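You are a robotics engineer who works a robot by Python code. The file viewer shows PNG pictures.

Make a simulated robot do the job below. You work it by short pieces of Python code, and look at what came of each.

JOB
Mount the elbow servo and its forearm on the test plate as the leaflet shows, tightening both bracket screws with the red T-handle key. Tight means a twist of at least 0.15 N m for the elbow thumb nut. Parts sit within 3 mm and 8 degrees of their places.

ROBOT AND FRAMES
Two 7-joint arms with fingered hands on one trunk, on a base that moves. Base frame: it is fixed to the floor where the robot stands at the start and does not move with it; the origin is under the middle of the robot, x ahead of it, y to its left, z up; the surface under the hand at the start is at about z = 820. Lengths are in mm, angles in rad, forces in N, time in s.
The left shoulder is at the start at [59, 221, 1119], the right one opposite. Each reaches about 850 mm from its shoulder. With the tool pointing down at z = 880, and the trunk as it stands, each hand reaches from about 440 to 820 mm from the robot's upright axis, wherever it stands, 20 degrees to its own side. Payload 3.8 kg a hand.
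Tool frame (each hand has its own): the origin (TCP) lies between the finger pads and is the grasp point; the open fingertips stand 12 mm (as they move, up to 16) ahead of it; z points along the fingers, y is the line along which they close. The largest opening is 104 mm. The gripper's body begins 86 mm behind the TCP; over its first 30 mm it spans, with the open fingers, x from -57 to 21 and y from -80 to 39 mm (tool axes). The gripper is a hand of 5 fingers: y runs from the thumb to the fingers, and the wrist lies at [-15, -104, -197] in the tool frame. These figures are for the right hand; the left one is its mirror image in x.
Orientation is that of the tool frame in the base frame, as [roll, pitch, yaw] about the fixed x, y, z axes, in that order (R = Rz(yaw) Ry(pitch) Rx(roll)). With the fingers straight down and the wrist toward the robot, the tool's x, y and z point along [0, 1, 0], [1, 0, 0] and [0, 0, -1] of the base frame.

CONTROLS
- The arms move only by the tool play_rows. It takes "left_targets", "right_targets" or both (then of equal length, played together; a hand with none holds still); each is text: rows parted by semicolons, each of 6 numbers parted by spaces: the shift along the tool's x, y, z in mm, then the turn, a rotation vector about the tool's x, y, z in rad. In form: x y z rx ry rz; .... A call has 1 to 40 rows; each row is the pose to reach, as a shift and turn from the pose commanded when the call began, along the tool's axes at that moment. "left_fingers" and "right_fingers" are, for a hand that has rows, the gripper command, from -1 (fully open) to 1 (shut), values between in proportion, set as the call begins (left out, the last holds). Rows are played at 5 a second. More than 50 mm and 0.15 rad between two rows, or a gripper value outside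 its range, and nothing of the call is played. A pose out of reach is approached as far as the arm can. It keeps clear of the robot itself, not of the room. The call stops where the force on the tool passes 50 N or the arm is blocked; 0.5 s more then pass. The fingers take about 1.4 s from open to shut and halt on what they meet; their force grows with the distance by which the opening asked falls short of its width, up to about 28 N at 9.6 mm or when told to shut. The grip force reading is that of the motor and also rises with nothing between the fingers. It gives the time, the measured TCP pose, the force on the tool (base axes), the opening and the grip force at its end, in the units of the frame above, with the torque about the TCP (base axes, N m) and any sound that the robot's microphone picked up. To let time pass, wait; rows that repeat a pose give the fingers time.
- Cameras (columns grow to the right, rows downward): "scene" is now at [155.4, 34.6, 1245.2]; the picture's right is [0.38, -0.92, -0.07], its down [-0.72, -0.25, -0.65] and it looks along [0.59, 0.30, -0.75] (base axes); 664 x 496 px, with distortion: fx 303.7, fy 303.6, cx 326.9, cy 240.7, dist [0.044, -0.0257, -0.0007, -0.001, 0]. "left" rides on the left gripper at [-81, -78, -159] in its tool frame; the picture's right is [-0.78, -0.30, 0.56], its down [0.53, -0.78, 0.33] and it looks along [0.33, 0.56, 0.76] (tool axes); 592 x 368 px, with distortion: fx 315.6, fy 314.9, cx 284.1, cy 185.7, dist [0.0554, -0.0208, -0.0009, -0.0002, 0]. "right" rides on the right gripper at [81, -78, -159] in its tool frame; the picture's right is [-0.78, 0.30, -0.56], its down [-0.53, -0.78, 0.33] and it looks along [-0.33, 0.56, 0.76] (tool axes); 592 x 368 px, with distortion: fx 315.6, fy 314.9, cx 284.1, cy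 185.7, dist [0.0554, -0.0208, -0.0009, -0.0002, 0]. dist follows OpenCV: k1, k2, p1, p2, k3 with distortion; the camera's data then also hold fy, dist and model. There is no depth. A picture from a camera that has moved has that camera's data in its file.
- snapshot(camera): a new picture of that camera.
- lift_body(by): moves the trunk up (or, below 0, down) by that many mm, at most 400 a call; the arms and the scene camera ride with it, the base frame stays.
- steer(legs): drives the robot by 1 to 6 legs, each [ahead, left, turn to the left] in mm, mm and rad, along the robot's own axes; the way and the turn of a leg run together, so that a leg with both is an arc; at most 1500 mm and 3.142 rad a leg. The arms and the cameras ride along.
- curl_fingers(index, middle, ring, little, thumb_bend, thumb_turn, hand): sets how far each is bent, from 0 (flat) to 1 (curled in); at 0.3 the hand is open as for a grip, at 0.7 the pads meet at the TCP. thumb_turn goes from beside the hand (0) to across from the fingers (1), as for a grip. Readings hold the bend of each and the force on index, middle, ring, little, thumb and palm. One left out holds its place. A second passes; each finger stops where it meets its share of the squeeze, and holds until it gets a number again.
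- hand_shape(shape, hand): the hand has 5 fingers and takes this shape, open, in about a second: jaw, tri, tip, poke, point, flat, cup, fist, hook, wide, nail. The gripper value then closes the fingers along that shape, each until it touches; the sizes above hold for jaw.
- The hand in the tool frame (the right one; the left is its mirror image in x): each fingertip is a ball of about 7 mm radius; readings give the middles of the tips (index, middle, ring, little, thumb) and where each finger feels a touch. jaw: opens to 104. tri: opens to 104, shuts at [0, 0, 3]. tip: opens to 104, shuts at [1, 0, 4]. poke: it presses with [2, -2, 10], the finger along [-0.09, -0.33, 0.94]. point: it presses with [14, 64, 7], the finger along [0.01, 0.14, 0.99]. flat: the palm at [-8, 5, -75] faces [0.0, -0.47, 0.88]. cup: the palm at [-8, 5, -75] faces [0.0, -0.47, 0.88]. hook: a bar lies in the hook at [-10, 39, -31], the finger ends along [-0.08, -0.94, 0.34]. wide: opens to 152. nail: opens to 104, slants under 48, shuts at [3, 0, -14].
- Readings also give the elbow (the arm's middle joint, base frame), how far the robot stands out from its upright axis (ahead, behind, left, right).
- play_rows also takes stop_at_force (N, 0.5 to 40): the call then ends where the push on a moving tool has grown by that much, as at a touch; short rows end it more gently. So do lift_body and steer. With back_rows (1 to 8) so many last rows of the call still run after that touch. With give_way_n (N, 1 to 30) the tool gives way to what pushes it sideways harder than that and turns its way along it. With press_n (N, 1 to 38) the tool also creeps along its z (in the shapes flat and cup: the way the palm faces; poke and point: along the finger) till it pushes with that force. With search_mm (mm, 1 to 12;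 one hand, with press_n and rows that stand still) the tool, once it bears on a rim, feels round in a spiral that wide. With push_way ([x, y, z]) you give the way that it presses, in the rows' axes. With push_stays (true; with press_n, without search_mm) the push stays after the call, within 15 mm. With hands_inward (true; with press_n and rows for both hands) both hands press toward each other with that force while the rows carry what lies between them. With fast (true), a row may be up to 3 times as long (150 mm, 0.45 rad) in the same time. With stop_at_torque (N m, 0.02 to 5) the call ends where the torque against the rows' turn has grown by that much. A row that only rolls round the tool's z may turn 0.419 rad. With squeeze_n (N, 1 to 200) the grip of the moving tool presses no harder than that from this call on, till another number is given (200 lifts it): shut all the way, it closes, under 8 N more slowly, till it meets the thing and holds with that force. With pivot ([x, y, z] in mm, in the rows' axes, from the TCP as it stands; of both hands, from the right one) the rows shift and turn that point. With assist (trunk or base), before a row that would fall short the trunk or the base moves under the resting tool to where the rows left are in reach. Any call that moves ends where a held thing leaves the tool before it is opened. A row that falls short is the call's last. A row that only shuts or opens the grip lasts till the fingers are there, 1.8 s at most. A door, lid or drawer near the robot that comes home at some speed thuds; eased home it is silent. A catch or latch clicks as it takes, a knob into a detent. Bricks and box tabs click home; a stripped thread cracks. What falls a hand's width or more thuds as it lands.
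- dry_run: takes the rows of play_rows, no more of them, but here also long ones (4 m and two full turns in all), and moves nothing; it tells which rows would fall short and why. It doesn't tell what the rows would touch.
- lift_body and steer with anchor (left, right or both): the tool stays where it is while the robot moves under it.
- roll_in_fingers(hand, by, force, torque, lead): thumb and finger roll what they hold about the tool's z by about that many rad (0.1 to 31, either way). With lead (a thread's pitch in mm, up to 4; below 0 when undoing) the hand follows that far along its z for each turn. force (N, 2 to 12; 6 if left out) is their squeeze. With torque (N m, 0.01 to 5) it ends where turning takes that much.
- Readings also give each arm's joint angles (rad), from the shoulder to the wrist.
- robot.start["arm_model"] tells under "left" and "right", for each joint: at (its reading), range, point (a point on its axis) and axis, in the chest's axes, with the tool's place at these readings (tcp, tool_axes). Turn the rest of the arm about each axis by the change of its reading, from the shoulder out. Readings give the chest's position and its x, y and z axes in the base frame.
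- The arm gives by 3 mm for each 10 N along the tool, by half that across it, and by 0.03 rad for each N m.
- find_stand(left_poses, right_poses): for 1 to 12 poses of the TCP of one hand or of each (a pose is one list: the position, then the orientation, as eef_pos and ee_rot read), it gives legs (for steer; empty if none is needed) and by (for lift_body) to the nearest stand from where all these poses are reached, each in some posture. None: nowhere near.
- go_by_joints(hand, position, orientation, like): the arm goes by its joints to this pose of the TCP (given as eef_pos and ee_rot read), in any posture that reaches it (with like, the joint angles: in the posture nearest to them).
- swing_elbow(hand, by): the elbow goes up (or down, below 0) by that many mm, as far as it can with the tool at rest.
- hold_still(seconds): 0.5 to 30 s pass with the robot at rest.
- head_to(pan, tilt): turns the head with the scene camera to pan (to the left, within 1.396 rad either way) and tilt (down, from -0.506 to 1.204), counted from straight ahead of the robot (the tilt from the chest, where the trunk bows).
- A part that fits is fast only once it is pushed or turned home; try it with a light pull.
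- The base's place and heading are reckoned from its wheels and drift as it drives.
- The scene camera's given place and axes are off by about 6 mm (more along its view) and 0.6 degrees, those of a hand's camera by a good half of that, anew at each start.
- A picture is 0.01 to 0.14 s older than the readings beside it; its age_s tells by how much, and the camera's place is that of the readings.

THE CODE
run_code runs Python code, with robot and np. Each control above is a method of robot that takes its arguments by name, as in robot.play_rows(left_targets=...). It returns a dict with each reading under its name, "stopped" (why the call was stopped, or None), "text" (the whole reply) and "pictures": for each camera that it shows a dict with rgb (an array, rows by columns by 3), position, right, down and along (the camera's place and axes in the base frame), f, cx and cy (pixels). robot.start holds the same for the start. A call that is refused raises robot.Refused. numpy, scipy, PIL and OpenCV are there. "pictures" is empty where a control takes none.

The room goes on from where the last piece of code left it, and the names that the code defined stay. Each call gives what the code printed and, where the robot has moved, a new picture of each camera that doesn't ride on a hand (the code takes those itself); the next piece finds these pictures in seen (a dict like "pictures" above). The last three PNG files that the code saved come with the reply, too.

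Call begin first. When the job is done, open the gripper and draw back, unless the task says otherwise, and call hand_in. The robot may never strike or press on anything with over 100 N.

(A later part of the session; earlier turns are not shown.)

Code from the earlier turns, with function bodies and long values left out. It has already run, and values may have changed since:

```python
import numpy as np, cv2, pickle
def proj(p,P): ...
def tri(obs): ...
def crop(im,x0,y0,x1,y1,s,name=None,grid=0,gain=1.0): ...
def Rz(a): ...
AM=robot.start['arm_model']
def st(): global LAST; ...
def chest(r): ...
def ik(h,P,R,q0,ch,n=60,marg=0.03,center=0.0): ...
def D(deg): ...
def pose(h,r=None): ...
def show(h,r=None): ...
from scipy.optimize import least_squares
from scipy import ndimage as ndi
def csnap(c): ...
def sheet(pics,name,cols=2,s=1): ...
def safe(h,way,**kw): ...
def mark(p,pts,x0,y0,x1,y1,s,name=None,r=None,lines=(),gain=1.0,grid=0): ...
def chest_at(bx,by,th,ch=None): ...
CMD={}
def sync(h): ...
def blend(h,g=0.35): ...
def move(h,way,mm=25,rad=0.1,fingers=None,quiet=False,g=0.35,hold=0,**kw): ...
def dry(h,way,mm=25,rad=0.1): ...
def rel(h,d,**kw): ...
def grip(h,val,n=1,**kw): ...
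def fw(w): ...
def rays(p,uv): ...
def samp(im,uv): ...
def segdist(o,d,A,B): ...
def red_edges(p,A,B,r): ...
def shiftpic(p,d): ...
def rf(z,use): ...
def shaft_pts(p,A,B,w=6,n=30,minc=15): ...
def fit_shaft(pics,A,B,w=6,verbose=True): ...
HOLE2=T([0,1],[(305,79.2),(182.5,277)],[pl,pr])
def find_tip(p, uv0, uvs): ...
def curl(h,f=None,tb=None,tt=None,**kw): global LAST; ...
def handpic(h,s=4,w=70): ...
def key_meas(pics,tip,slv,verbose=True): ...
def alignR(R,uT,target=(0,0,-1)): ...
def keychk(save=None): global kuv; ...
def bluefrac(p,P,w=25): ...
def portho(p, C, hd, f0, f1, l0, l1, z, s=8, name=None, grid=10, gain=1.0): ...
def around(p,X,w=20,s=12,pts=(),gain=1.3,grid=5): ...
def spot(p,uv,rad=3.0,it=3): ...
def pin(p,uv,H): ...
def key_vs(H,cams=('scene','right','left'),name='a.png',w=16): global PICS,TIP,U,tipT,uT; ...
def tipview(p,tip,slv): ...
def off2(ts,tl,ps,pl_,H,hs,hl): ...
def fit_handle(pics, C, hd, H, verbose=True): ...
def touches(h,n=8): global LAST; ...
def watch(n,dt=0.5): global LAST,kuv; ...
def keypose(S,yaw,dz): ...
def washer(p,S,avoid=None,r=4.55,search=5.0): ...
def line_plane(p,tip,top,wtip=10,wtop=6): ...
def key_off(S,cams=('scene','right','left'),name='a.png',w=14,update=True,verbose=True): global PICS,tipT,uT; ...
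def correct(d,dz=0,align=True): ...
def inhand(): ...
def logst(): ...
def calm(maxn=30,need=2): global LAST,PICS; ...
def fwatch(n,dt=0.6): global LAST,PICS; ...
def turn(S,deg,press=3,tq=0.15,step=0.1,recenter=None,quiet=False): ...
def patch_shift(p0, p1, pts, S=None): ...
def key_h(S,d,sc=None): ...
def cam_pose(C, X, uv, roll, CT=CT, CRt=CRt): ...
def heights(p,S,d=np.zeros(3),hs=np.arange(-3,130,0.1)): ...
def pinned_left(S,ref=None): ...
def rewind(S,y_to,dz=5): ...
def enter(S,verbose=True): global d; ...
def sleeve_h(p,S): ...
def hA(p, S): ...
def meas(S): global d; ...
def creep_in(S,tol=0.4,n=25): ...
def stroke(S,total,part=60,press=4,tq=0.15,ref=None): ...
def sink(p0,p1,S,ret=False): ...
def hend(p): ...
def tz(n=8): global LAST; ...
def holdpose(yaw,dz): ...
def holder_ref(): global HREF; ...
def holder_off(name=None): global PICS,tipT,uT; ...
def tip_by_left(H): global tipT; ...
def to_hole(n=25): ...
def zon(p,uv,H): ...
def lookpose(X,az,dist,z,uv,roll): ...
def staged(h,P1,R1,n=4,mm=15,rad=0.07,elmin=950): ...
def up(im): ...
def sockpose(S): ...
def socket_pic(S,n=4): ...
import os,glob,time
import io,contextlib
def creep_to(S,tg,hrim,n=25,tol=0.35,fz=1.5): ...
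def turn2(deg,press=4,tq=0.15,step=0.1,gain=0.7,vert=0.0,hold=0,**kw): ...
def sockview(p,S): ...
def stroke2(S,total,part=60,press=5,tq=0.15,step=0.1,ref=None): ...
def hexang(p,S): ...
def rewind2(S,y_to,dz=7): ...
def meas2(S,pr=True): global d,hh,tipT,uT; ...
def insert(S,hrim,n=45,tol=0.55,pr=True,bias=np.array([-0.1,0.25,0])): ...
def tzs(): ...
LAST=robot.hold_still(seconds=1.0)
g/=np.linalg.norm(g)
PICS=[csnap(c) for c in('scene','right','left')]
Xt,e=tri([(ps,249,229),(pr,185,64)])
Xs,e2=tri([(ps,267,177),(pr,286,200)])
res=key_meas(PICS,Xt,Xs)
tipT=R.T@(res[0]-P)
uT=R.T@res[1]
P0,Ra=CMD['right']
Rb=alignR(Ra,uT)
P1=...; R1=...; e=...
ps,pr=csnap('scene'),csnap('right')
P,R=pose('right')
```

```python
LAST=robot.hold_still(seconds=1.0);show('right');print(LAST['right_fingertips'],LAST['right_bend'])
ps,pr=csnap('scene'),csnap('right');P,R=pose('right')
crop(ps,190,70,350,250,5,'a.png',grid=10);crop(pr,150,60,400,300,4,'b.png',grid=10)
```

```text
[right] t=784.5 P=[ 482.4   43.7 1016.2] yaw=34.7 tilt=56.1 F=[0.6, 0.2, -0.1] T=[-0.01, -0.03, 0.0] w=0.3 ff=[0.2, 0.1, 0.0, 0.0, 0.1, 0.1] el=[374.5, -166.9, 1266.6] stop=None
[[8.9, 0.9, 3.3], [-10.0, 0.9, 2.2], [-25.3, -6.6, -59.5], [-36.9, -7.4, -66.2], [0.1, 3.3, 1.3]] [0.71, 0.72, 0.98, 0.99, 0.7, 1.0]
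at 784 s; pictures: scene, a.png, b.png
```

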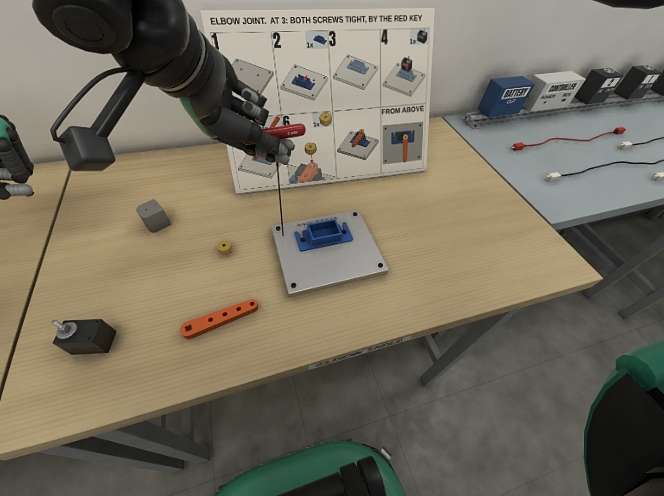

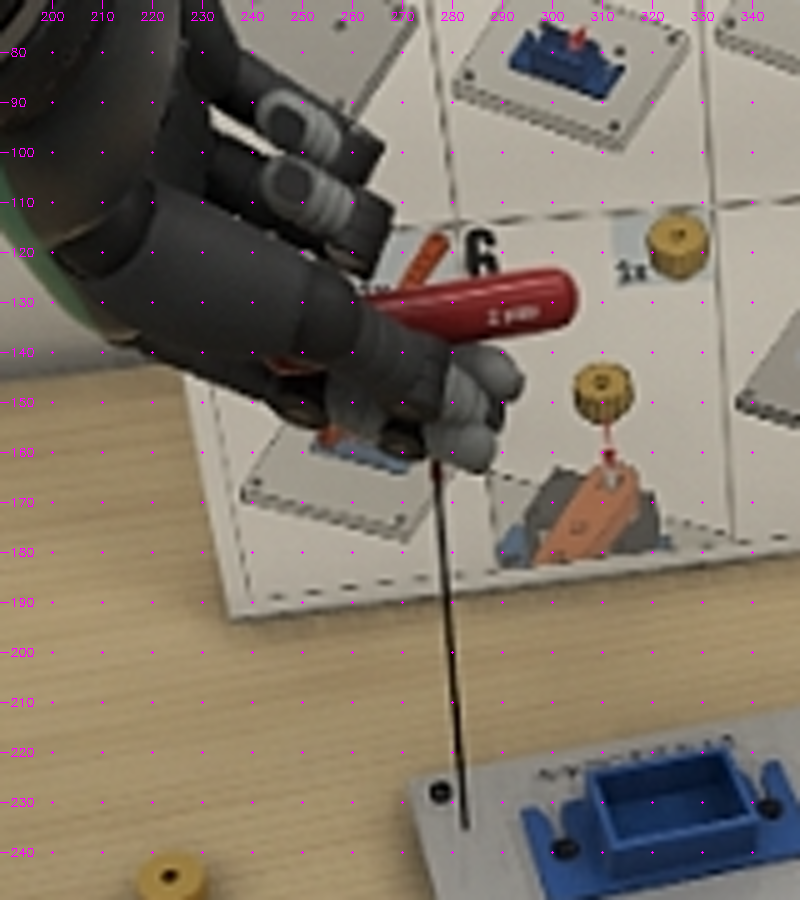

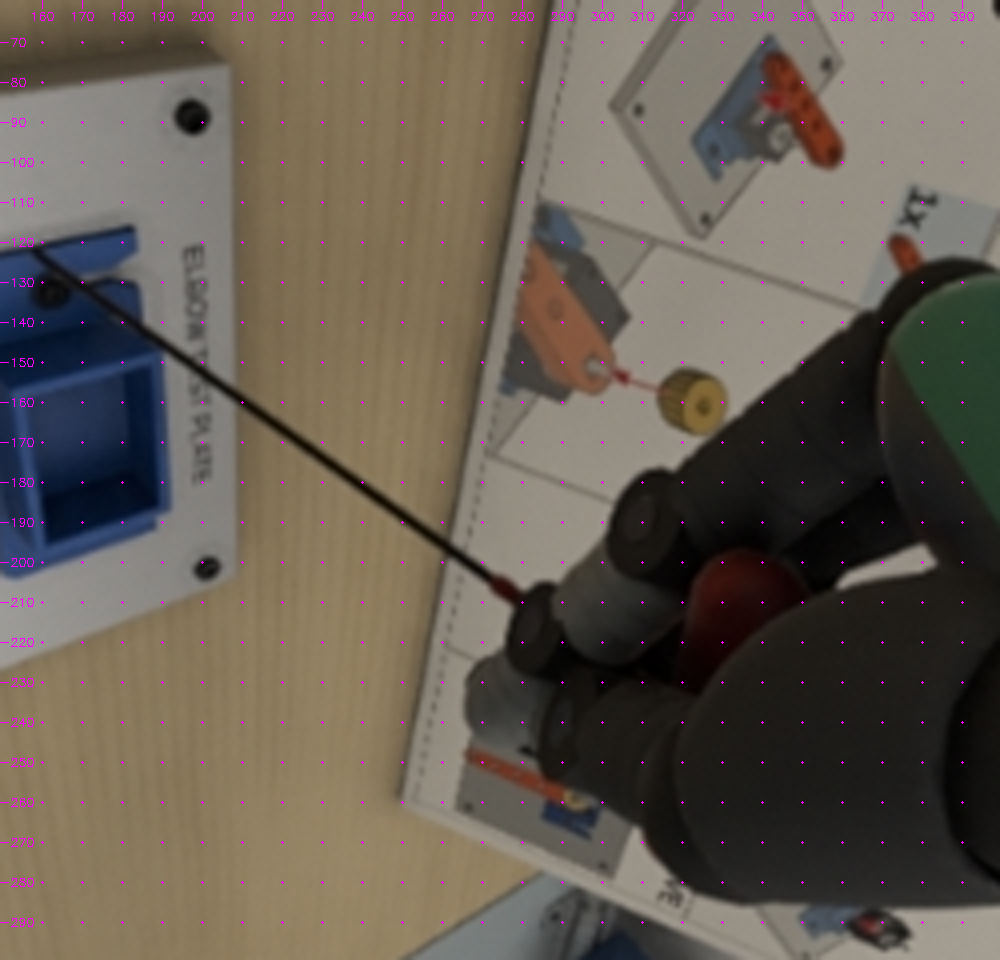

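```python
def hang(pics=None,pr_=True):
    # find a hanging key near the plumb line under the hand
    global tipT,uT,PICS
    P,R=pose('right');PICS=pics or [csnap('scene'),csnap('right')];J=P+R@(tipT-160*uT)
    best=None
    for a in np.arange(-0.5,0.51,0.02):
        for b in np.arange(-0.5,0.51,0.02):
            u=np.array([a,b,-1]);u/=np.linalg.norm(u);v=0
            for p,lg in zip(PICS,[p.setdefault('lg',np.log(p['rgb'][...,1].astype(float)+8)) if 'lg' not in p else p['lg'] for p in PICS]):
                uv=proj(p,J+u*np.linspace(60,150,25)[:,None]);t=uv[-1]-uv[0];t/=np.linalg.norm(t);n=np.array([-t[1],t[0]])
                v+=max(np.mean(np.clip(np.minimum(samp(lg,uv+(k+3)*n),samp(lg,uv+(k-3)*n))-samp(lg,uv+k*n),-0.1,0.6)) for k in np.arange(-6,6.1,1))
            if best is None or v>best[0]: best=(v,u)
    u=best[1];res=key_meas(PICS,J+u*160,J+u*48,verbose=pr_);tipT=R.T@(res[0]-P);uT=R.T@res[1]
    if pr_: print('tipT',tipT.round(1),'uT',uT.round(3),'junction',(tipT-160*uT).round(1))
Xt,e=tri([(ps,282.6,235),(pr,157,121)]);Xs,e2=tri([(ps,277,165),(pr,273,205)]);print(Xt,e,Xs,e2)
uT=R.T@(Xt-Xs);uT/=np.linalg.norm(uT);tipT=R.T@(Xt-P);print(tipT,uT,tipT-160*uT)
sync('right');P0,Ra=CMD['right']
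R1=alignR(Ra,np.array([0.3,0.58,0.76])/np.linalg.norm([0.3,0.58,0.76]))
r=safe('right',[(P0+[0,0,10],R1)],mm=10,rad=0.04,hold=5)
ps,pr=csnap('scene'),csnap('right');P,R=pose('right')
sheet([crop(ps,190,70,350,250,4),crop(pr,150,60,400,300,3)],'a.png',2)
```

```text
[455.968  52.178 880.018] [0.4, 0.4] [481.463  54.118 993.963] [0.26, 0.26]
[105.124  62.356  66.158] [0.75  0.391 0.534] [-14.797  -0.143 -19.357]
[right] t=788.0 P=[ 483.    45.1 1025.7] yaw=49.8 tilt=40.9 F=[0.0, 0.7, -0.6] T=[0.0, 0.0, 0.0] w=0.3 ff=[0.2, 0.4, 0.1, 0.0, 0.3, 0.0] el=[382.7, -219.6, 1248.2] stop=None
   > left_mean force: [-0.15, -0.05, -0.12]
   > right_mean force: [-0.01, -0.11, -0.06]
   > right_touch: [-, -, -, -, [-2.2, -1.7, -25.3]]
   > right joints allow a turn about the tool's z of: [1.92, -1.571]
at 788 s; pictures: scene, a.png
```

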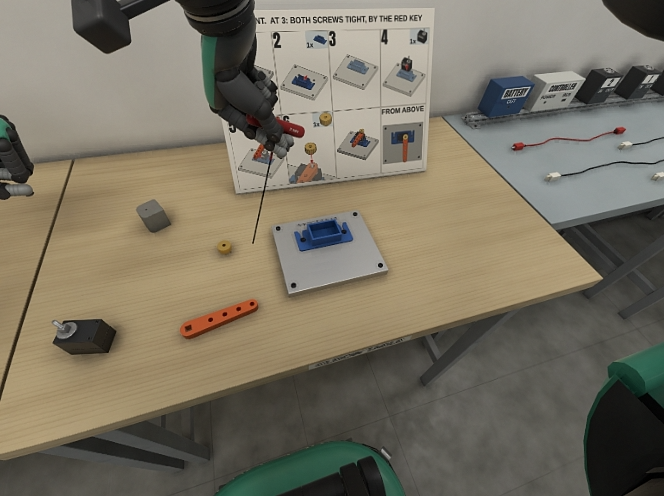

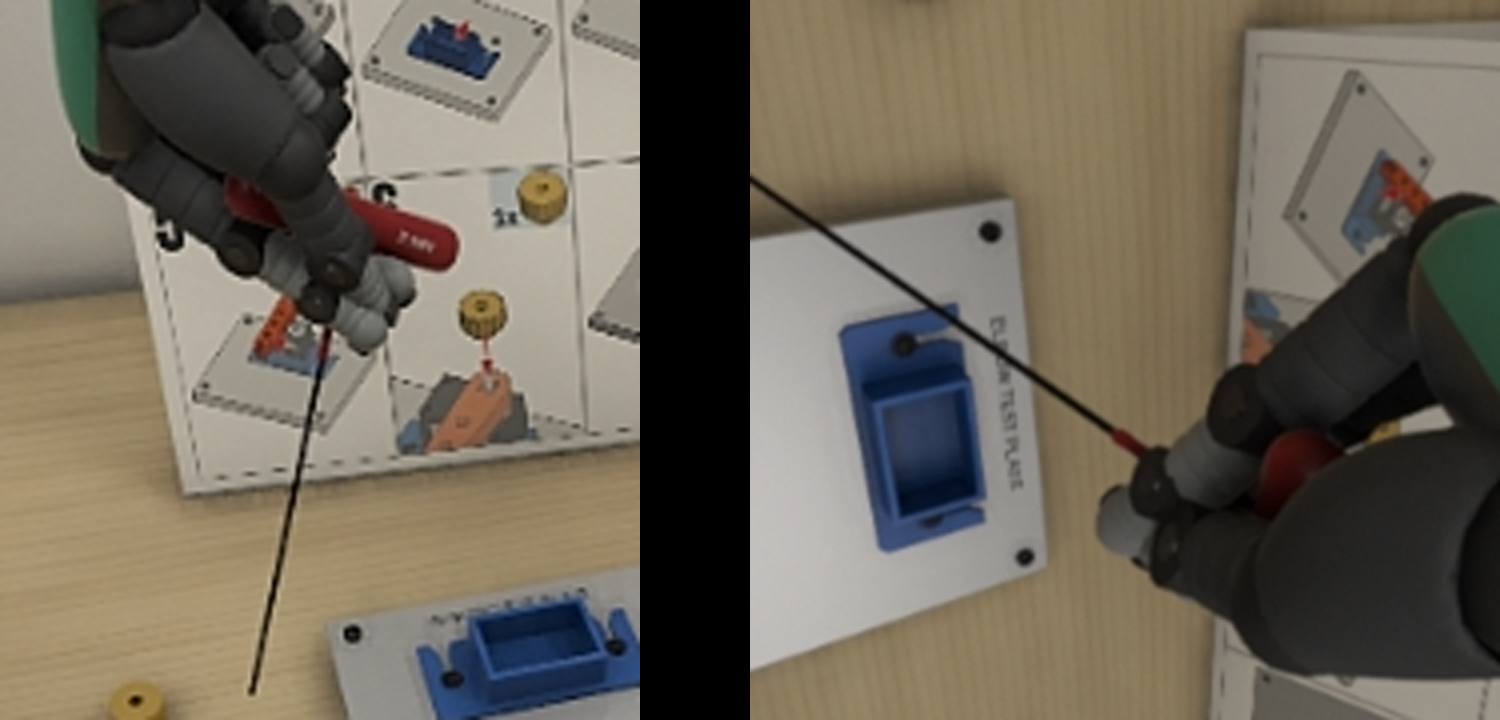

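```python
res=key_meas([ps,pr],P+R@tipT,P+R@(tipT-uT*112));tipT=R.T@(res[0]-P);uT=R.T@res[1];print(tipT,uT,tipT-160*uT)
sync('left');r=safe('left',[((490,440,890),D(-65))],mm=20)
LAST=robot.head_to(pan=0.25,tilt=0.65)
sync('right');P0,Ra=CMD['right'];Rb=alignR(Ra,uT)
for dy in (60,75,90,105):
    R1=Rz(np.radians(dy))@Rb;P1=HOLE2+[0,0,15]-R1@tipT
    t=dry('right',[(P0+[0,0,10],Rb),(P1,R1),(P1-[0,0,45],R1)],mm=25,rad=0.1)['text'].split('\n')[0]
    q,e,el=ik('right',P1,R1,LAST['right_joint angles'],chest(LAST))
    hd=R1@np.array([0.63,0,-0.78])
    print(dy,t[:150],q.round(2),round(e,1),'P',P1.round(),'cam',(P1+R1@[81,-78,-159]).round(),'wrist',(P1+R1@[-15,-104,-197]).round(),'el',el.round(),'handle',np.degrees(np.arctan2(hd[1],hd[0])).round())
```

```text
tip [413.373  88.686 912.949] [0.05, 0.05] dir [-0.517  0.237 -0.823] [array([252.4, 243. ]), array([148.3, 118.5])]
[112.248  55.827  61.19 ] [0.791 0.352 0.5  ] [-14.362  -0.482 -18.805]
[left] t=789.0 P=[489.2 442.4 890.2] yaw=-65.4 tilt=0.3 F=[-0.5, -0.3, 0.0] T=[-0.03, 0.01, 0.01] w=0.1 ff=[0.0, 0.0, 0.1, 0.0, 0.0, 0.0] el=[140.1, 480.2, 1090.8] stop=None
   > right_touch: [-, [-4.2, 9.2, -8.6], -, -, -]
   > left joints allow a turn about the tool's z of: [0.524, -4.014]
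60 every row is in reach [ 2.07  0.02 -1.87  1.48  1.01 -1.01 -0.11] 0.0 P [ 535.  283. 1015.] cam [ 360.  208. 1058.] wrist [ 379.  220. 1162.] el [ 372. -102. 1229.] handle -175.0
75 every row is in reach [ 2.02  0.16 -1.82  1.57  1.03 -0.82 -0.37] 0.2 P [ 537.  285. 1015.] cam [ 387.  168. 1058.] wrist [ 402.  185. 1162.] el [ 387. -140. 1217.] handle -160.0
90 every row is in reach [ 1.97  0.26 -1.78  1.58  1.23 -0.64 -0.79] 0.3 P [ 537.  288. 1015.] cam [ 423.  136. 1058.] wrist [ 434.  156. 1162.] el [ 395. -169. 1202.] handle -145.0
105 every row is in reach [ 1.87  0.32 -1.69  1.51  1.62 -0.6  -1.43] 0.0 P [ 537.  291. 1015.] cam [ 467.  115. 1058.] wrist [ 471.  137. 1162.] el [ 401. -185. 1177.] handle -130.0
at 790 s; pictures: scene
```

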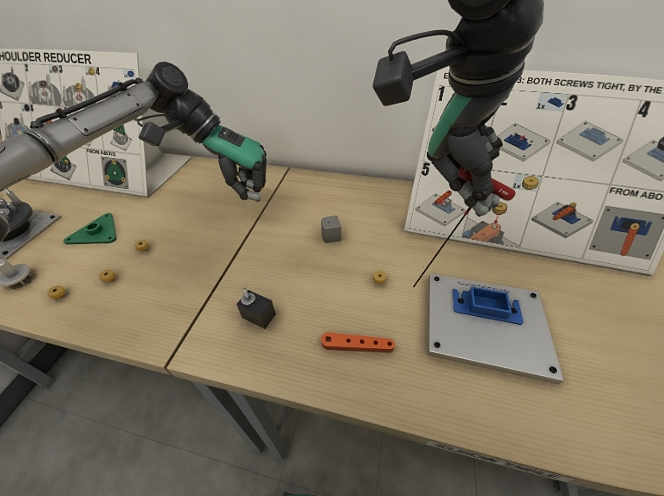

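```python
holder_ref();print({k:(v[1] if isinstance(v,tuple) else type(v)) for k,v in HREF.items()} if isinstance(HREF,dict) else type(HREF))
R1=Rz(np.radians(58))@Rb;P1=HOLE2+[0,0,25]-R1@tipT
r=safe('right',[(P0+[0,0,15],Rb)],mm=12,rad=0.06)
r=safe('right',[(P1,R1)],mm=12,rad=0.06,hold=2)
P,R=pose('right');PICS=[csnap(c) for c in('scene','right','left')]
sheet([crop(p,0,0,9999,9999,1) for p in PICS],'a.png',2)
res=key_meas(PICS,P+R@tipT,P+R@(tipT-uT*112));print(R.T@(res[0]-P),R.T@res[1])
```

```text
{'scene': array([328.082, 221.941]), 'left': array([280.182,  90.093])}
[right] t=793.1 P=[ 481.2   43.3 1041.7] yaw=32.3 tilt=59.9 F=[0.0, -0.5, -0.4] T=[-0.01, -0.02, 0.03] w=0.3 ff=[0.1, 0.7, 0.0, 0.1, 0.3, 0.0] el=[359.1, -167.2, 1287.5] stop=None
   > right_touch: [-, [-4.7, 8.8, -8.7], -, -, [-2.3, -2.2, -25.2]]
   > right joints allow a turn about the tool's z of: [1.396, -2.094]
[right] t=797.8 P=[ 535.7  283.3 1026.5] yaw=90.4 tilt=60.0 F=[-0.5, -0.7, 0.0] T=[0.02, -0.02, 0.0] w=0.3 ff=[0.1, 0.6, 0.1, 0.1, 0.3, 0.1] el=[364.5, -95.1, 1245.4] stop=None
   > left_mean force: [-0.28, -0.03, 0.23]
   > right_mean force: [-0.16, 0.23, -0.34]
   > right_touch: [-, [-2.8, 8.6, -8.8], -, -, -]
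   > right joints allow a turn about the tool's z of: [2.094, -1.047]
tip [529.089 295.944 884.927] [0.53, 0.5, 0.04] dir [ 0.002  0.023 -1.   ] [array([324.9, 212.7]), array([151.3, 116.4]), array([260.8,  80.1])]
[112.128  61.053  62.821] [0.786 0.369 0.497]
at 798 s; pictures: scene, a.png
```

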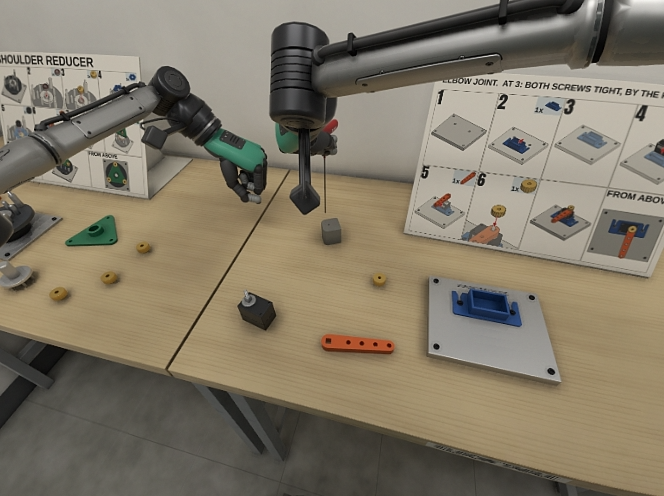

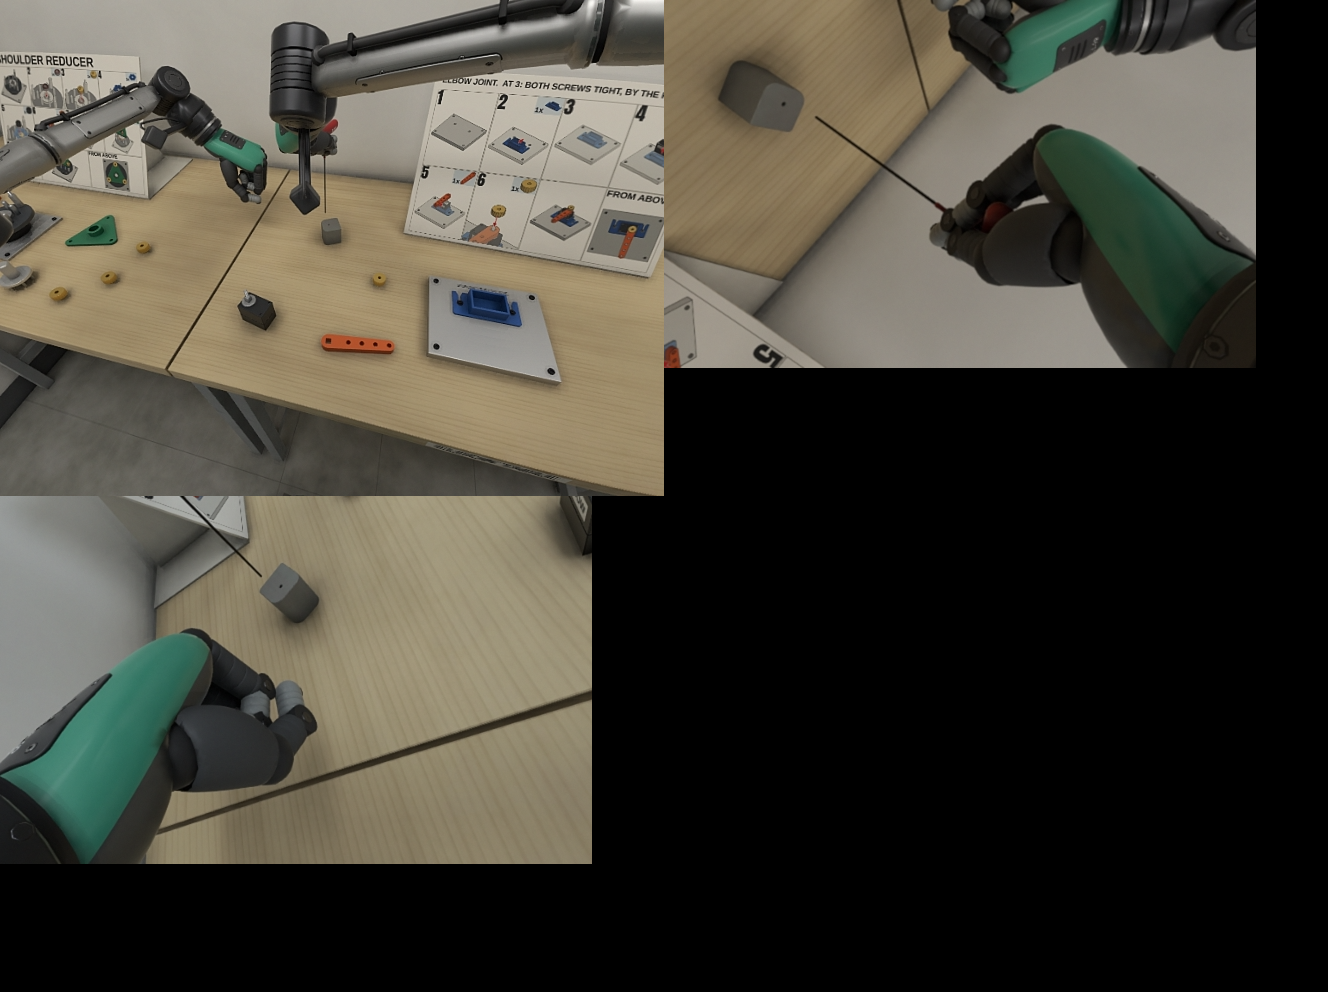

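```python
tipT=R.T@(res[0]-P);uT=R.T@res[1]
def hole_off(name=None,cams=('scene','right','left')):
    global tipT,uT,PICS
    P,R=pose('right');PICS=[csnap(c) for c in cams];qs=[]
    for p in PICS:
        uv=proj(p,HOLE2)[0];g=ndi.gaussian_filter(p['rgb'].astype(float).mean(2),0.8);lap=g-ndi.gaussian_filter(g,3)
        x0,y0=int(uv[0])-4,int(uv[1])-4;w=lap[y0:y0+9,x0:x0+9];j,i=np.unravel_index(np.argmin(w),w.shape)
        c=spot(p,(x0+i,y0+j),rad=2.5);qs.append(pin(p,c,HOLE2))
    with contextlib.redirect_stdout(io.StringIO()) as f: res=key_meas(qs,P+R@tipT,P+R@(tipT-uT*112))
    tipT=R.T@(res[0]-P);uT=R.T@res[1];d=res[0]-HOLE2
    print(LAST['time_s'],'tip-hole',d.round(2),'dir',res[1][:2].round(3),f.getvalue().split('dir')[0][-22:],LAST['right_finger forces'])
    if name: sheet([around(q,HOLE2,20,11,pts=[res[0]],grid=0) for q in qs],name,3)
    return d
d=hole_off()
correct(np.r_[d[:2]*0.9,0],-10);st();d=hole_off()
correct(np.r_[d[:2]*0.7,0],-(d[2]-8),align=False);st();d=hole_off('a.png')
```

```text
797.8 tip-hole [ 3.86  4.28 22.25] dir [-0.     0.023] 5] [4.39, 4.32, 0.98]  [0.1, 0.6, 0.1, 0.1, 0.3, 0.1]
799.5 tip-hole [-2.03  1.06 10.89] dir [0.    0.005] 7] [6.13, 4.54, 2.55]  [0.1, 0.6, 0.0, 0.1, 0.3, 0.0]
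800.8 tip-hole [-0.48  0.28  7.99] dir [0.001 0.003] 6] [6.86, 4.59, 3.07]  [0.1, 0.7, 0.0, 0.1, 0.3, 0.1]
at 801 s; pictures: scene, a.png
```

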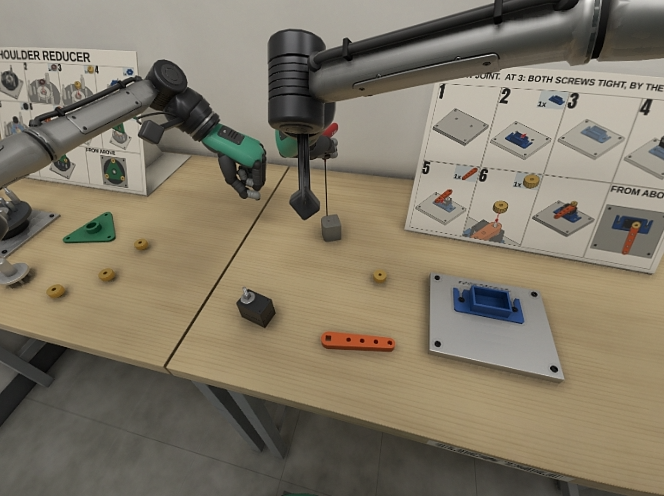

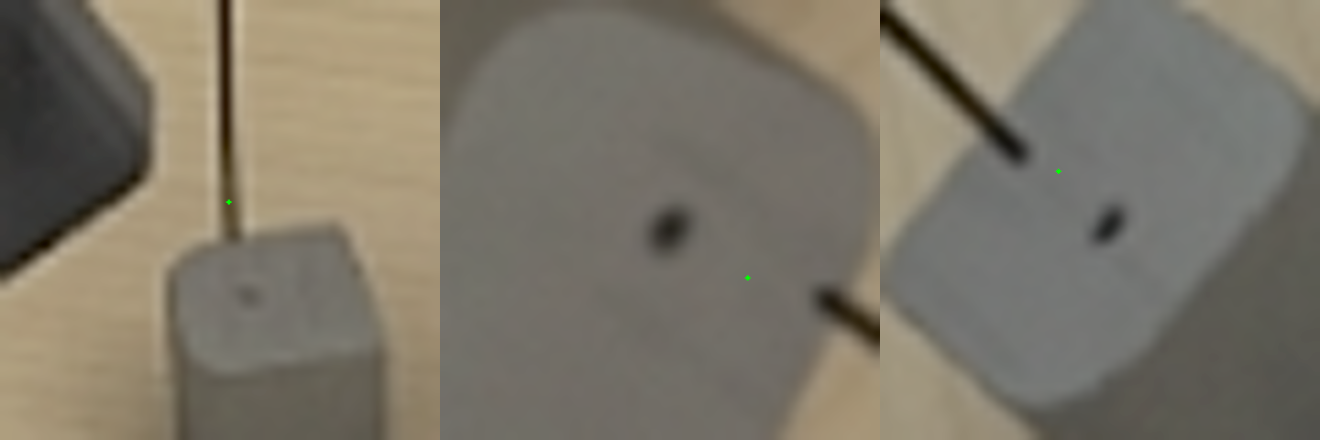

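```python
tipT=tipT-uT*5
RL_=('right','left')
d=hole_off(cams=RL_)
for k in range(5):
    if np.linalg.norm(d[:2])<0.45 and d[2]<7.5: break
    correct(np.r_[d[:2]*0.6,0],-max(0,(d[2]-6)*0.7),align=False);st();d=hole_off('a.png',cams=RL_)
```

```text
800.8 tip-hole [-0.58  2.51 12.96] dir [0.002 0.003] 873.848] [0.03, 0.03]  [0.1, 0.7, 0.0, 0.1, 0.3, 0.1]
802.0 tip-hole [-0.66  0.96  8.12] dir [0.001 0.005]   869.01 ] [0.0, 0.0]  [0.1, 0.6, 0.0, 0.1, 0.3, 0.0]
803.0 tip-hole [0.73 1.93 1.34] dir [0.002 0.004] 862.229] [3.14, 3.14]  [0.1, 0.5, 0.0, 0.0, 0.3, 0.1]
804.0 tip-hole [ 0.25 -0.87  7.  ] dir [0.002 0.005] 867.89 ] [0.01, 0.01]  [0.0, 0.5, 0.0, 0.1, 0.3, 0.0]
805.0 tip-hole [-0.17  0.3   6.51] dir [0.001 0.005] 1 867.398] [0.0, 0.0]  [0.0, 0.6, 0.0, 0.0, 0.2, 0.0]
at 805 s; pictures: scene, a.png
```

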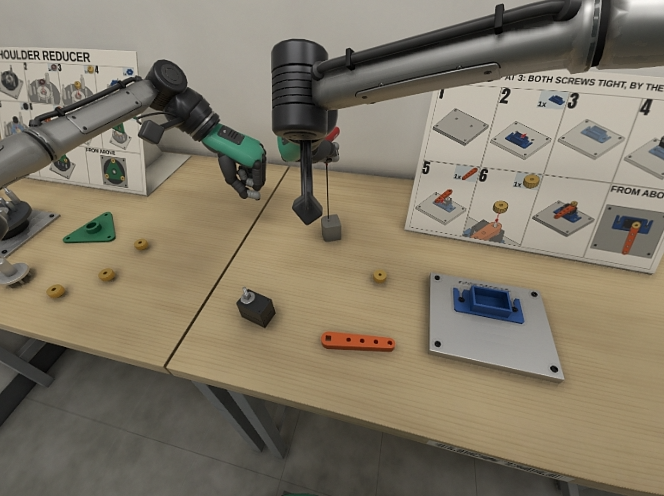

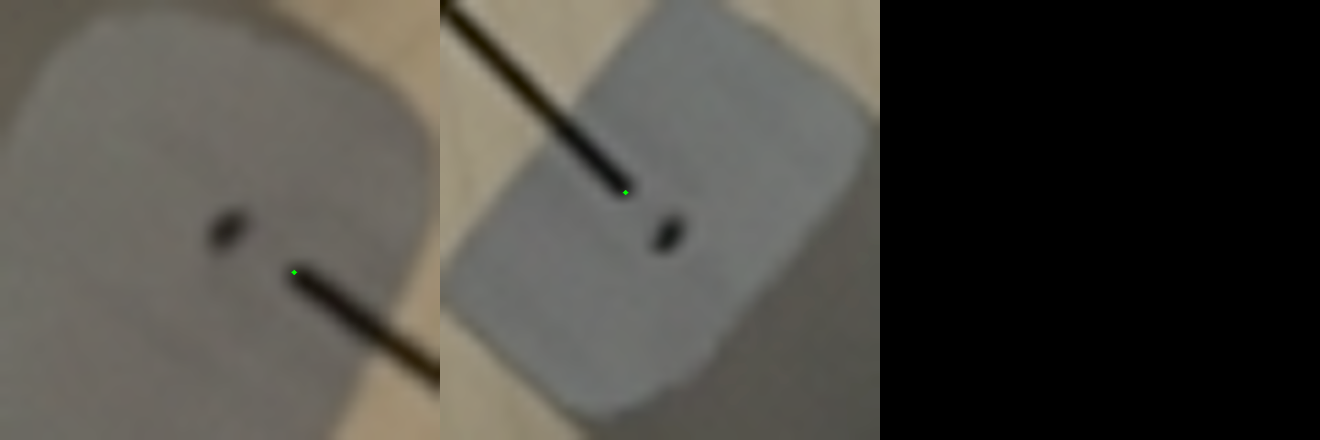

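```python
outs=[]
def hv():
    global PICS
    PICS=[csnap(c) for c in RL_];P,R=pose('right')
    return [around(q,HOLE2,18,10,grid=0) for q in PICS]+[around(PICS[0],P+R@(tipT-uT*116),18,10,grid=0,pts=[P+R@(tipT-uT*116)])]
outs+=hv()
correct(np.zeros(3),-4.5,align=False);st();outs+=hv()
correct(np.zeros(3),-6,align=False);st();outs+=hv();show('right')
sheet(outs,'a.png',3)
```

```text
[right] t=807.5 P=[533.  278.5 995.2] yaw=90.5 tilt=60.3 F=[-0.2, 0.6, 0.3] T=[-0.04, -0.02, -0.04] w=0.3 ff=[0.1, 0.1, 0.0, 0.0, 0.0, 0.0] el=[366.6, -92.3, 1236.3] stop=None
at 807 s; pictures: scene, a.png
```

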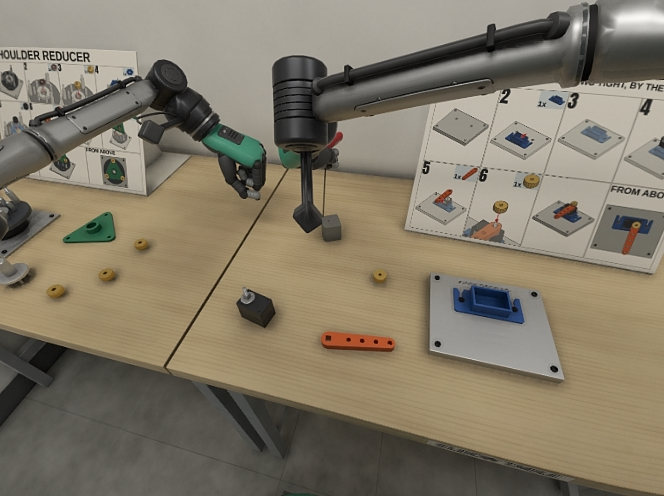

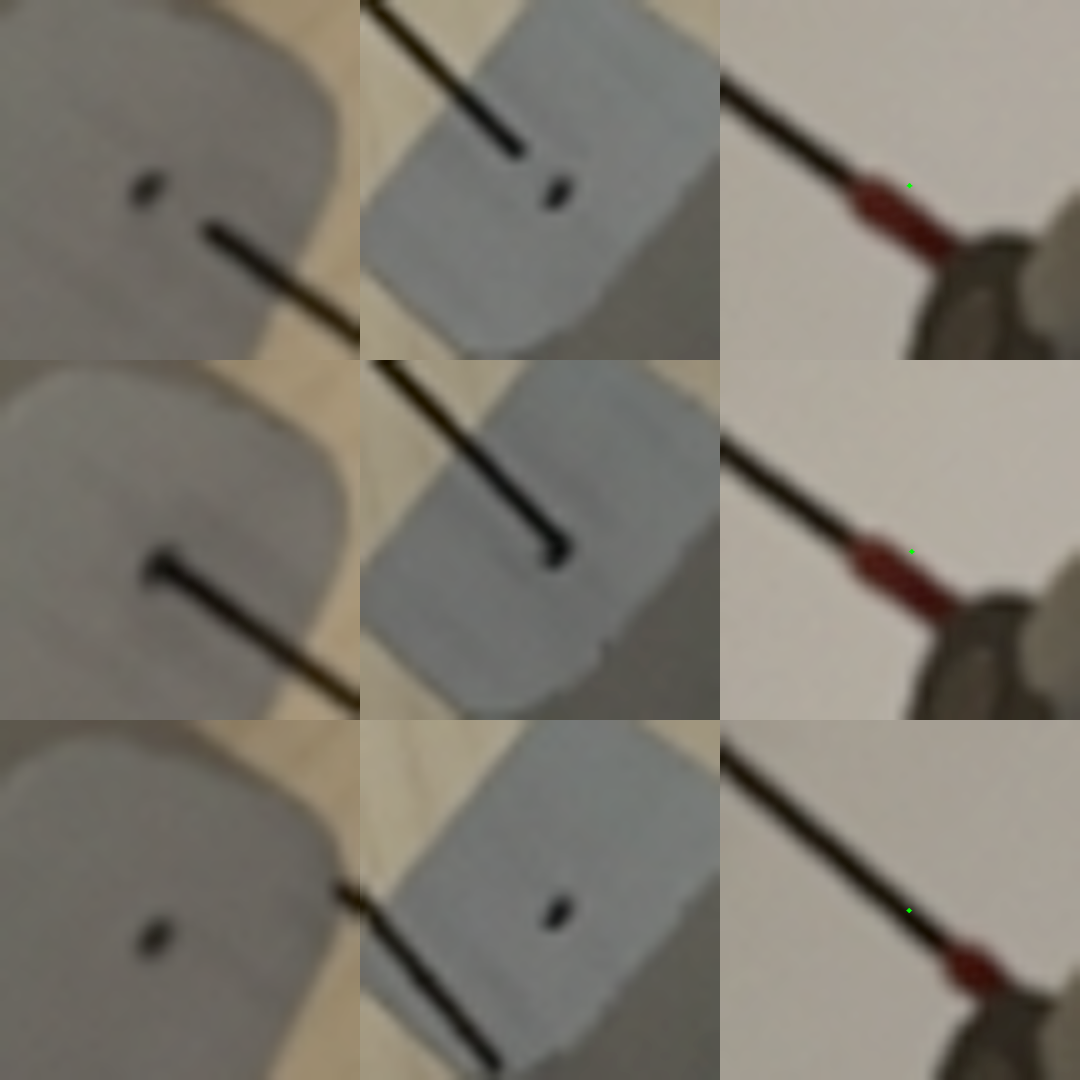

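```python
correct(np.zeros(3),14,align=False);LAST=robot.hold_still(seconds=2.0);show('right')
PICS=[csnap(c) for c in RL_]
sheet([crop(PICS[0],60,50,400,280,3,grid=20),crop(PICS[1],150,0,340,140,4,grid=20)],'a.png',2)
```

```text
[right] t=811.0 P=[ 533.4  277.6 1009.5] yaw=90.4 tilt=60.2 F=[0.2, 0.6, -0.4] T=[0.01, 0.01, 0.0] w=0.3 ff=[0.2, 0.4, 0.0, 0.0, 0.2, 0.0] el=[366.2, -95.2, 1239.8] stop=None
at 811 s; pictures: scene
```

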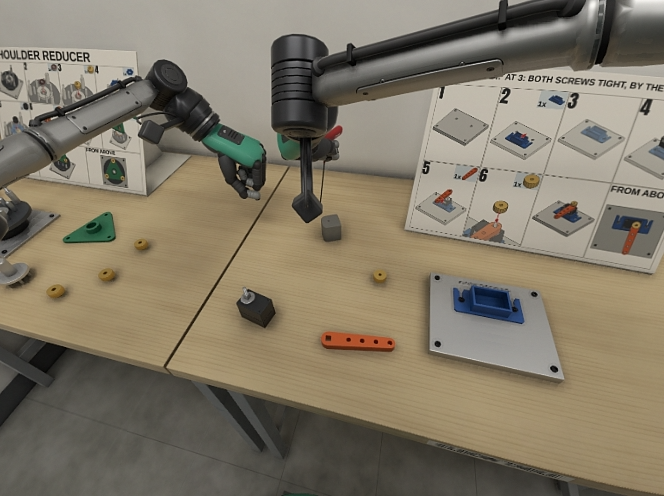

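```python
sheet([crop(PICS[0],60,50,400,280,3,grid=20),crop(PICS[1],150,0,340,140,4,grid=20)],'b.png',2)
print(os.getcwd())
```

```text
/workdir/runs/start0
at 811 s; pictures: none, as the robot has not moved
```

```python
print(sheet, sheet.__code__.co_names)
print([(f,os.path.getmtime(f)-time.time()) for f in glob.glob('*.png')][:10])
crop(PICS[0],60,50,400,280,3,'c.png',grid=20)
crop(PICS[1],150,0,340,140,4,'d.png',grid=20)
```

```text
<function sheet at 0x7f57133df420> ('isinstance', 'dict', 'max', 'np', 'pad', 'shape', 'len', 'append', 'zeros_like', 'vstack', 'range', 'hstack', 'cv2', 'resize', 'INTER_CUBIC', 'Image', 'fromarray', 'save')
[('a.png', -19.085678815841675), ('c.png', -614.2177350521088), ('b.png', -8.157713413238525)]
at 811 s; pictures: c.png, d.png
```

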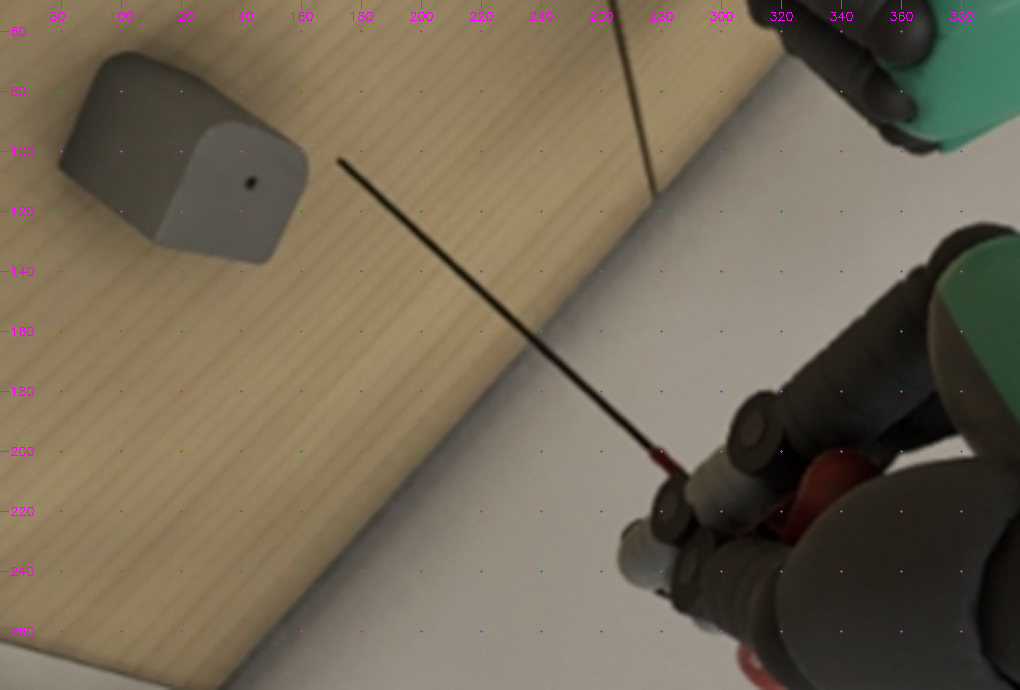

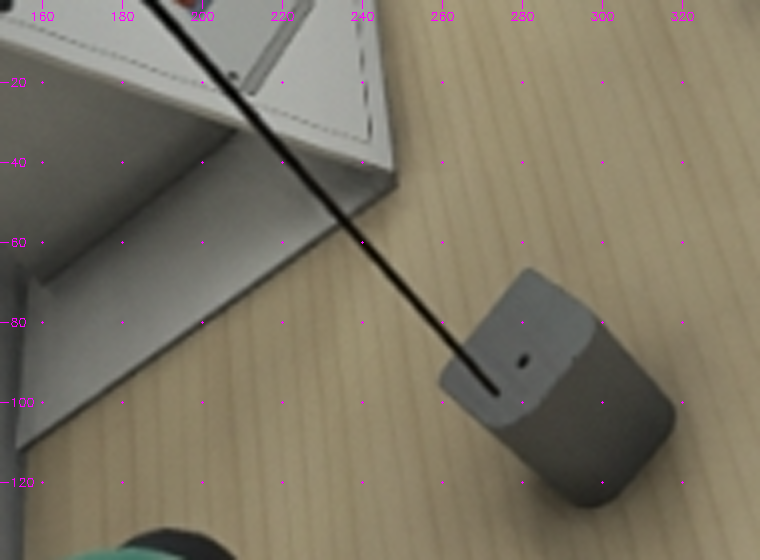

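```python
P,R=pose('right');Xt,e=tri([(PICS[0],172.5,103),(PICS[1],274,98)]);J=P+R@np.array([-14.5,0,-19])
res=key_meas(PICS,Xt,Xt+(J-Xt)*0.7);tipT=R.T@(res[0]-P);uT=R.T@res[1]
sync('right');d=res[0]-HOLE2
correct(np.r_[d[:2],0],12-d[2]);st();d=hole_off(cams=RL_)
correct(np.r_[d[:2]*0.7,0],10-d[2]);st();d=hole_off(cams=RL_)
REFS={}
for p in PICS:
    uv=proj(p,HOLE2)[0];g=ndi.gaussian_filter(p['rgb'].astype(float).mean(2),0.8);lap=g-ndi.gaussian_filter(g,3)
    x0,y0=int(uv[0])-4,int(uv[1])-4;w=lap[y0:y0+9,x0:x0+9];j,i=np.unravel_index(np.argmin(w),w.shape)
    REFS[p['cam']]=pin(p,spot(p,(x0+i,y0+j),rad=2.5),HOLE2)
def hole_off2(name=None):
    # hole followed by the block's outline (top view registration), key by its line
    global tipT,uT,PICS
    P,R=pose('right');tip=P+R@tipT;top=P+R@(tipT-uT*108);PICS=[];A=[];b=[];Ns=[]
    gx,gy=np.meshgrid(np.arange(-24,24.1,0.8),np.arange(-24,24.1,0.8));G=HOLE2+np.c_[gx.ravel(),gy.ravel(),0*gx.ravel()]
    for c in RL_:
        p=csnap(c);p0=REFS[c];L=line_plane(p,tip,top);N,pts,t,e=L
        u0=proj(p0,G);u1=proj(p,G);n=np.array([-t[1],t[0]]);m=(np.abs((u1-pts[-1])@n)>7)
        F=lambda q:ndi.gaussian_filter(q['rgb'][...,0].astype(float)-q['rgb'][...,2]*0.6,0.8)
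        f0=samp(F(p0),u0[m]);F1=F(p)
        s=least_squares(lambda z:samp(F1,u1[m]+z[:2])*(1+z[2])-f0,np.zeros(3),loss='soft_l1',f_scale=3,diff_step=None,x_scale=[1,1,0.05])
        q=pin(p,proj(p,HOLE2)[0]+s.x[:2],HOLE2);PICS.append(q)
        A.append(N[:2]/np.linalg.norm(N[:2]));b.append(N@(q['position']-HOLE2)/np.linalg.norm(N[:2]));Ns.append(N)
    d=np.linalg.solve(np.array(A),np.array(b));u=np.cross(*Ns);u/=-np.sign(u[2])*np.linalg.norm(u)
    dz=tip[2]-HOLE2[2];X=np.r_[HOLE2[:2]+d,HOLE2[2]]+u*dz/u[2];tipT=R.T@(X-P);uT=R.T@u
    print(LAST['time_s'],'off',d.round(2),'dz',round(dz,1),'dir',u[:2].round(3),LAST['right_finger forces'][:2],'tipT',tipT.round(1))
    if name: sheet([around(q,HOLE2,14,14,pts=[HOLE2,X],grid=0) for q in PICS],name,2)
    return np.r_[d,dz]
d=hole_off2('a.png')
```

```text
tip [525.274 306.324 870.634] [0.42, 0.42] dir [-0.01   0.131 -0.991] [array([172.7, 102.9]), array([273.8,  98.2])]
814.0 tip-hole [ 1.9  -3.2  12.98] dir [ 0.024 -0.045] 873.866] [0.03, 0.03]  [0.0, 0.2, 0.0, 0.0, 0.0, 0.0]
815.6 tip-hole [ 1.67 -2.99  9.19] dir [ 0.008 -0.019] 870.077] [0.01, 0.01]  [0.1, 0.4, 0.1, 0.1, 0.2, 0.1]
815.6 off [ 1.61 -3.33] dz 9.2 dir [ 0.007 -0.02 ] [0.1, 0.4] tipT [105.3  72.9  58. ]
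at 816 s; pictures: scene, a.png
```

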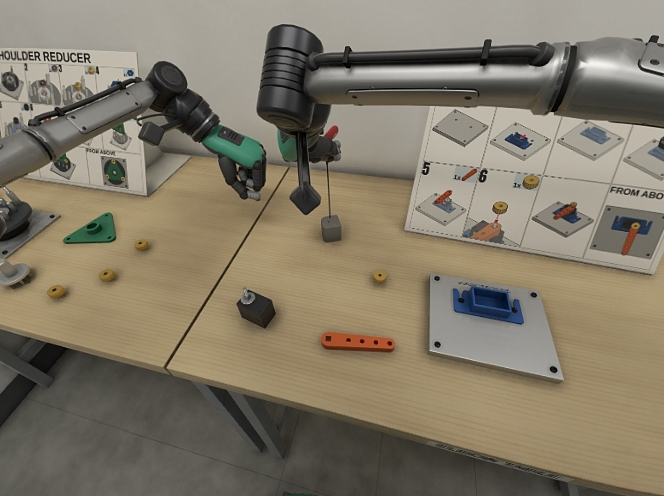

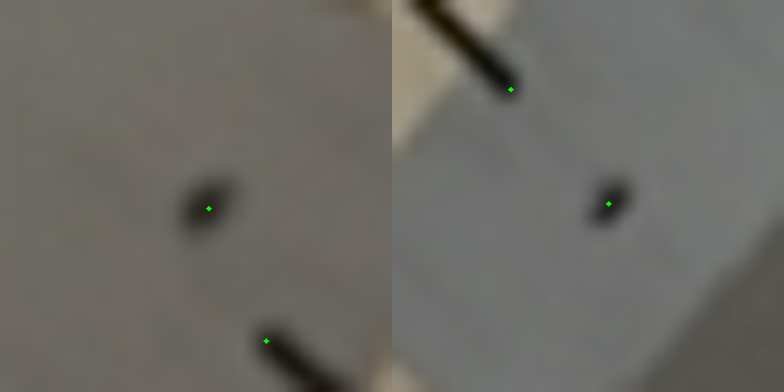

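```python
def into_hole(n=30,tol=0.4):
    global d
    for k in range(n):
        e=np.r_[d[:2],0];ne=np.linalg.norm(e)
        if d[2]<-3.5: return ne<1.0
        if d[2]<0.8 and ne>0.9: correct(e*0,2.5-d[2],align=False)
        elif d[2]>4: correct(e*0.6,-(d[2]-2.8)*0.7,align=False)
        elif ne>tol and d[2]>0.8: correct(e*0.5,0,align=False)
        else: correct(e*0,-1.6,align=False)
        st();d=hole_off2('a.png')
print(into_hole())
```

```text
Traceback (most recent call last):
  File "code152", line 11, in <module>
    print(into_hole())
          ~~~~~~~~~^^
  File "code152", line 10, in into_hole
    st();d=hole_off2('a.png')
           ~~~~~~~~~^^^^^^^^^
  File "code151", line 17, in hole_off2
    p=csnap(c);p0=REFS[c];L=line_plane(p,tip,top);N,pts,t,e=L
                                                  ^^^^^^^^^
TypeError: cannot unpack non-iterable NoneType object
at 817 s; pictures: scene
```

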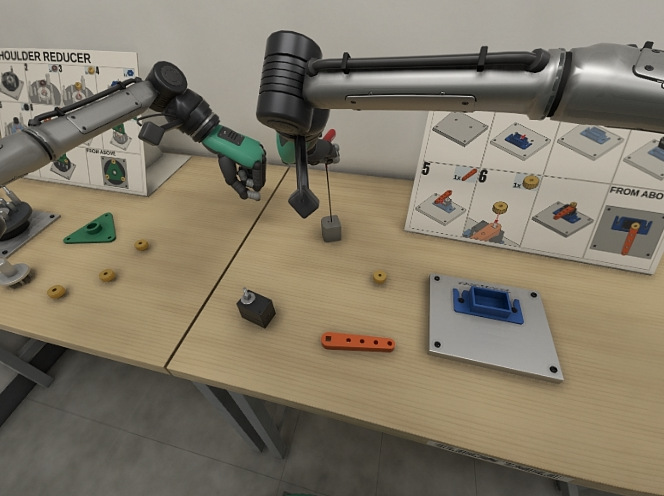

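```python
LAST=robot.hold_still(seconds=2.0);show('right')
PICS=[csnap(c) for c in RL_];P,R=pose('right')
sheet([mark(PICS[0],[P+R@tipT],60,50,400,280,3,grid=20),mark(PICS[1],[P+R@tipT],150,0,340,140,4,grid=20)],'a.png',1)
```

```text
[right] t=819.4 P=[ 532.9  277.8 1006.8] yaw=90.7 tilt=60.7 F=[-0.6, 0.7, -0.7] T=[-0.01, 0.01, -0.02] w=0.3 ff=[0.4, 0.4, 0.1, 0.0, 0.6, 0.0] el=[376.5, -89.3, 1191.0] stop=None
at 819 s; pictures: scene, a.png
```

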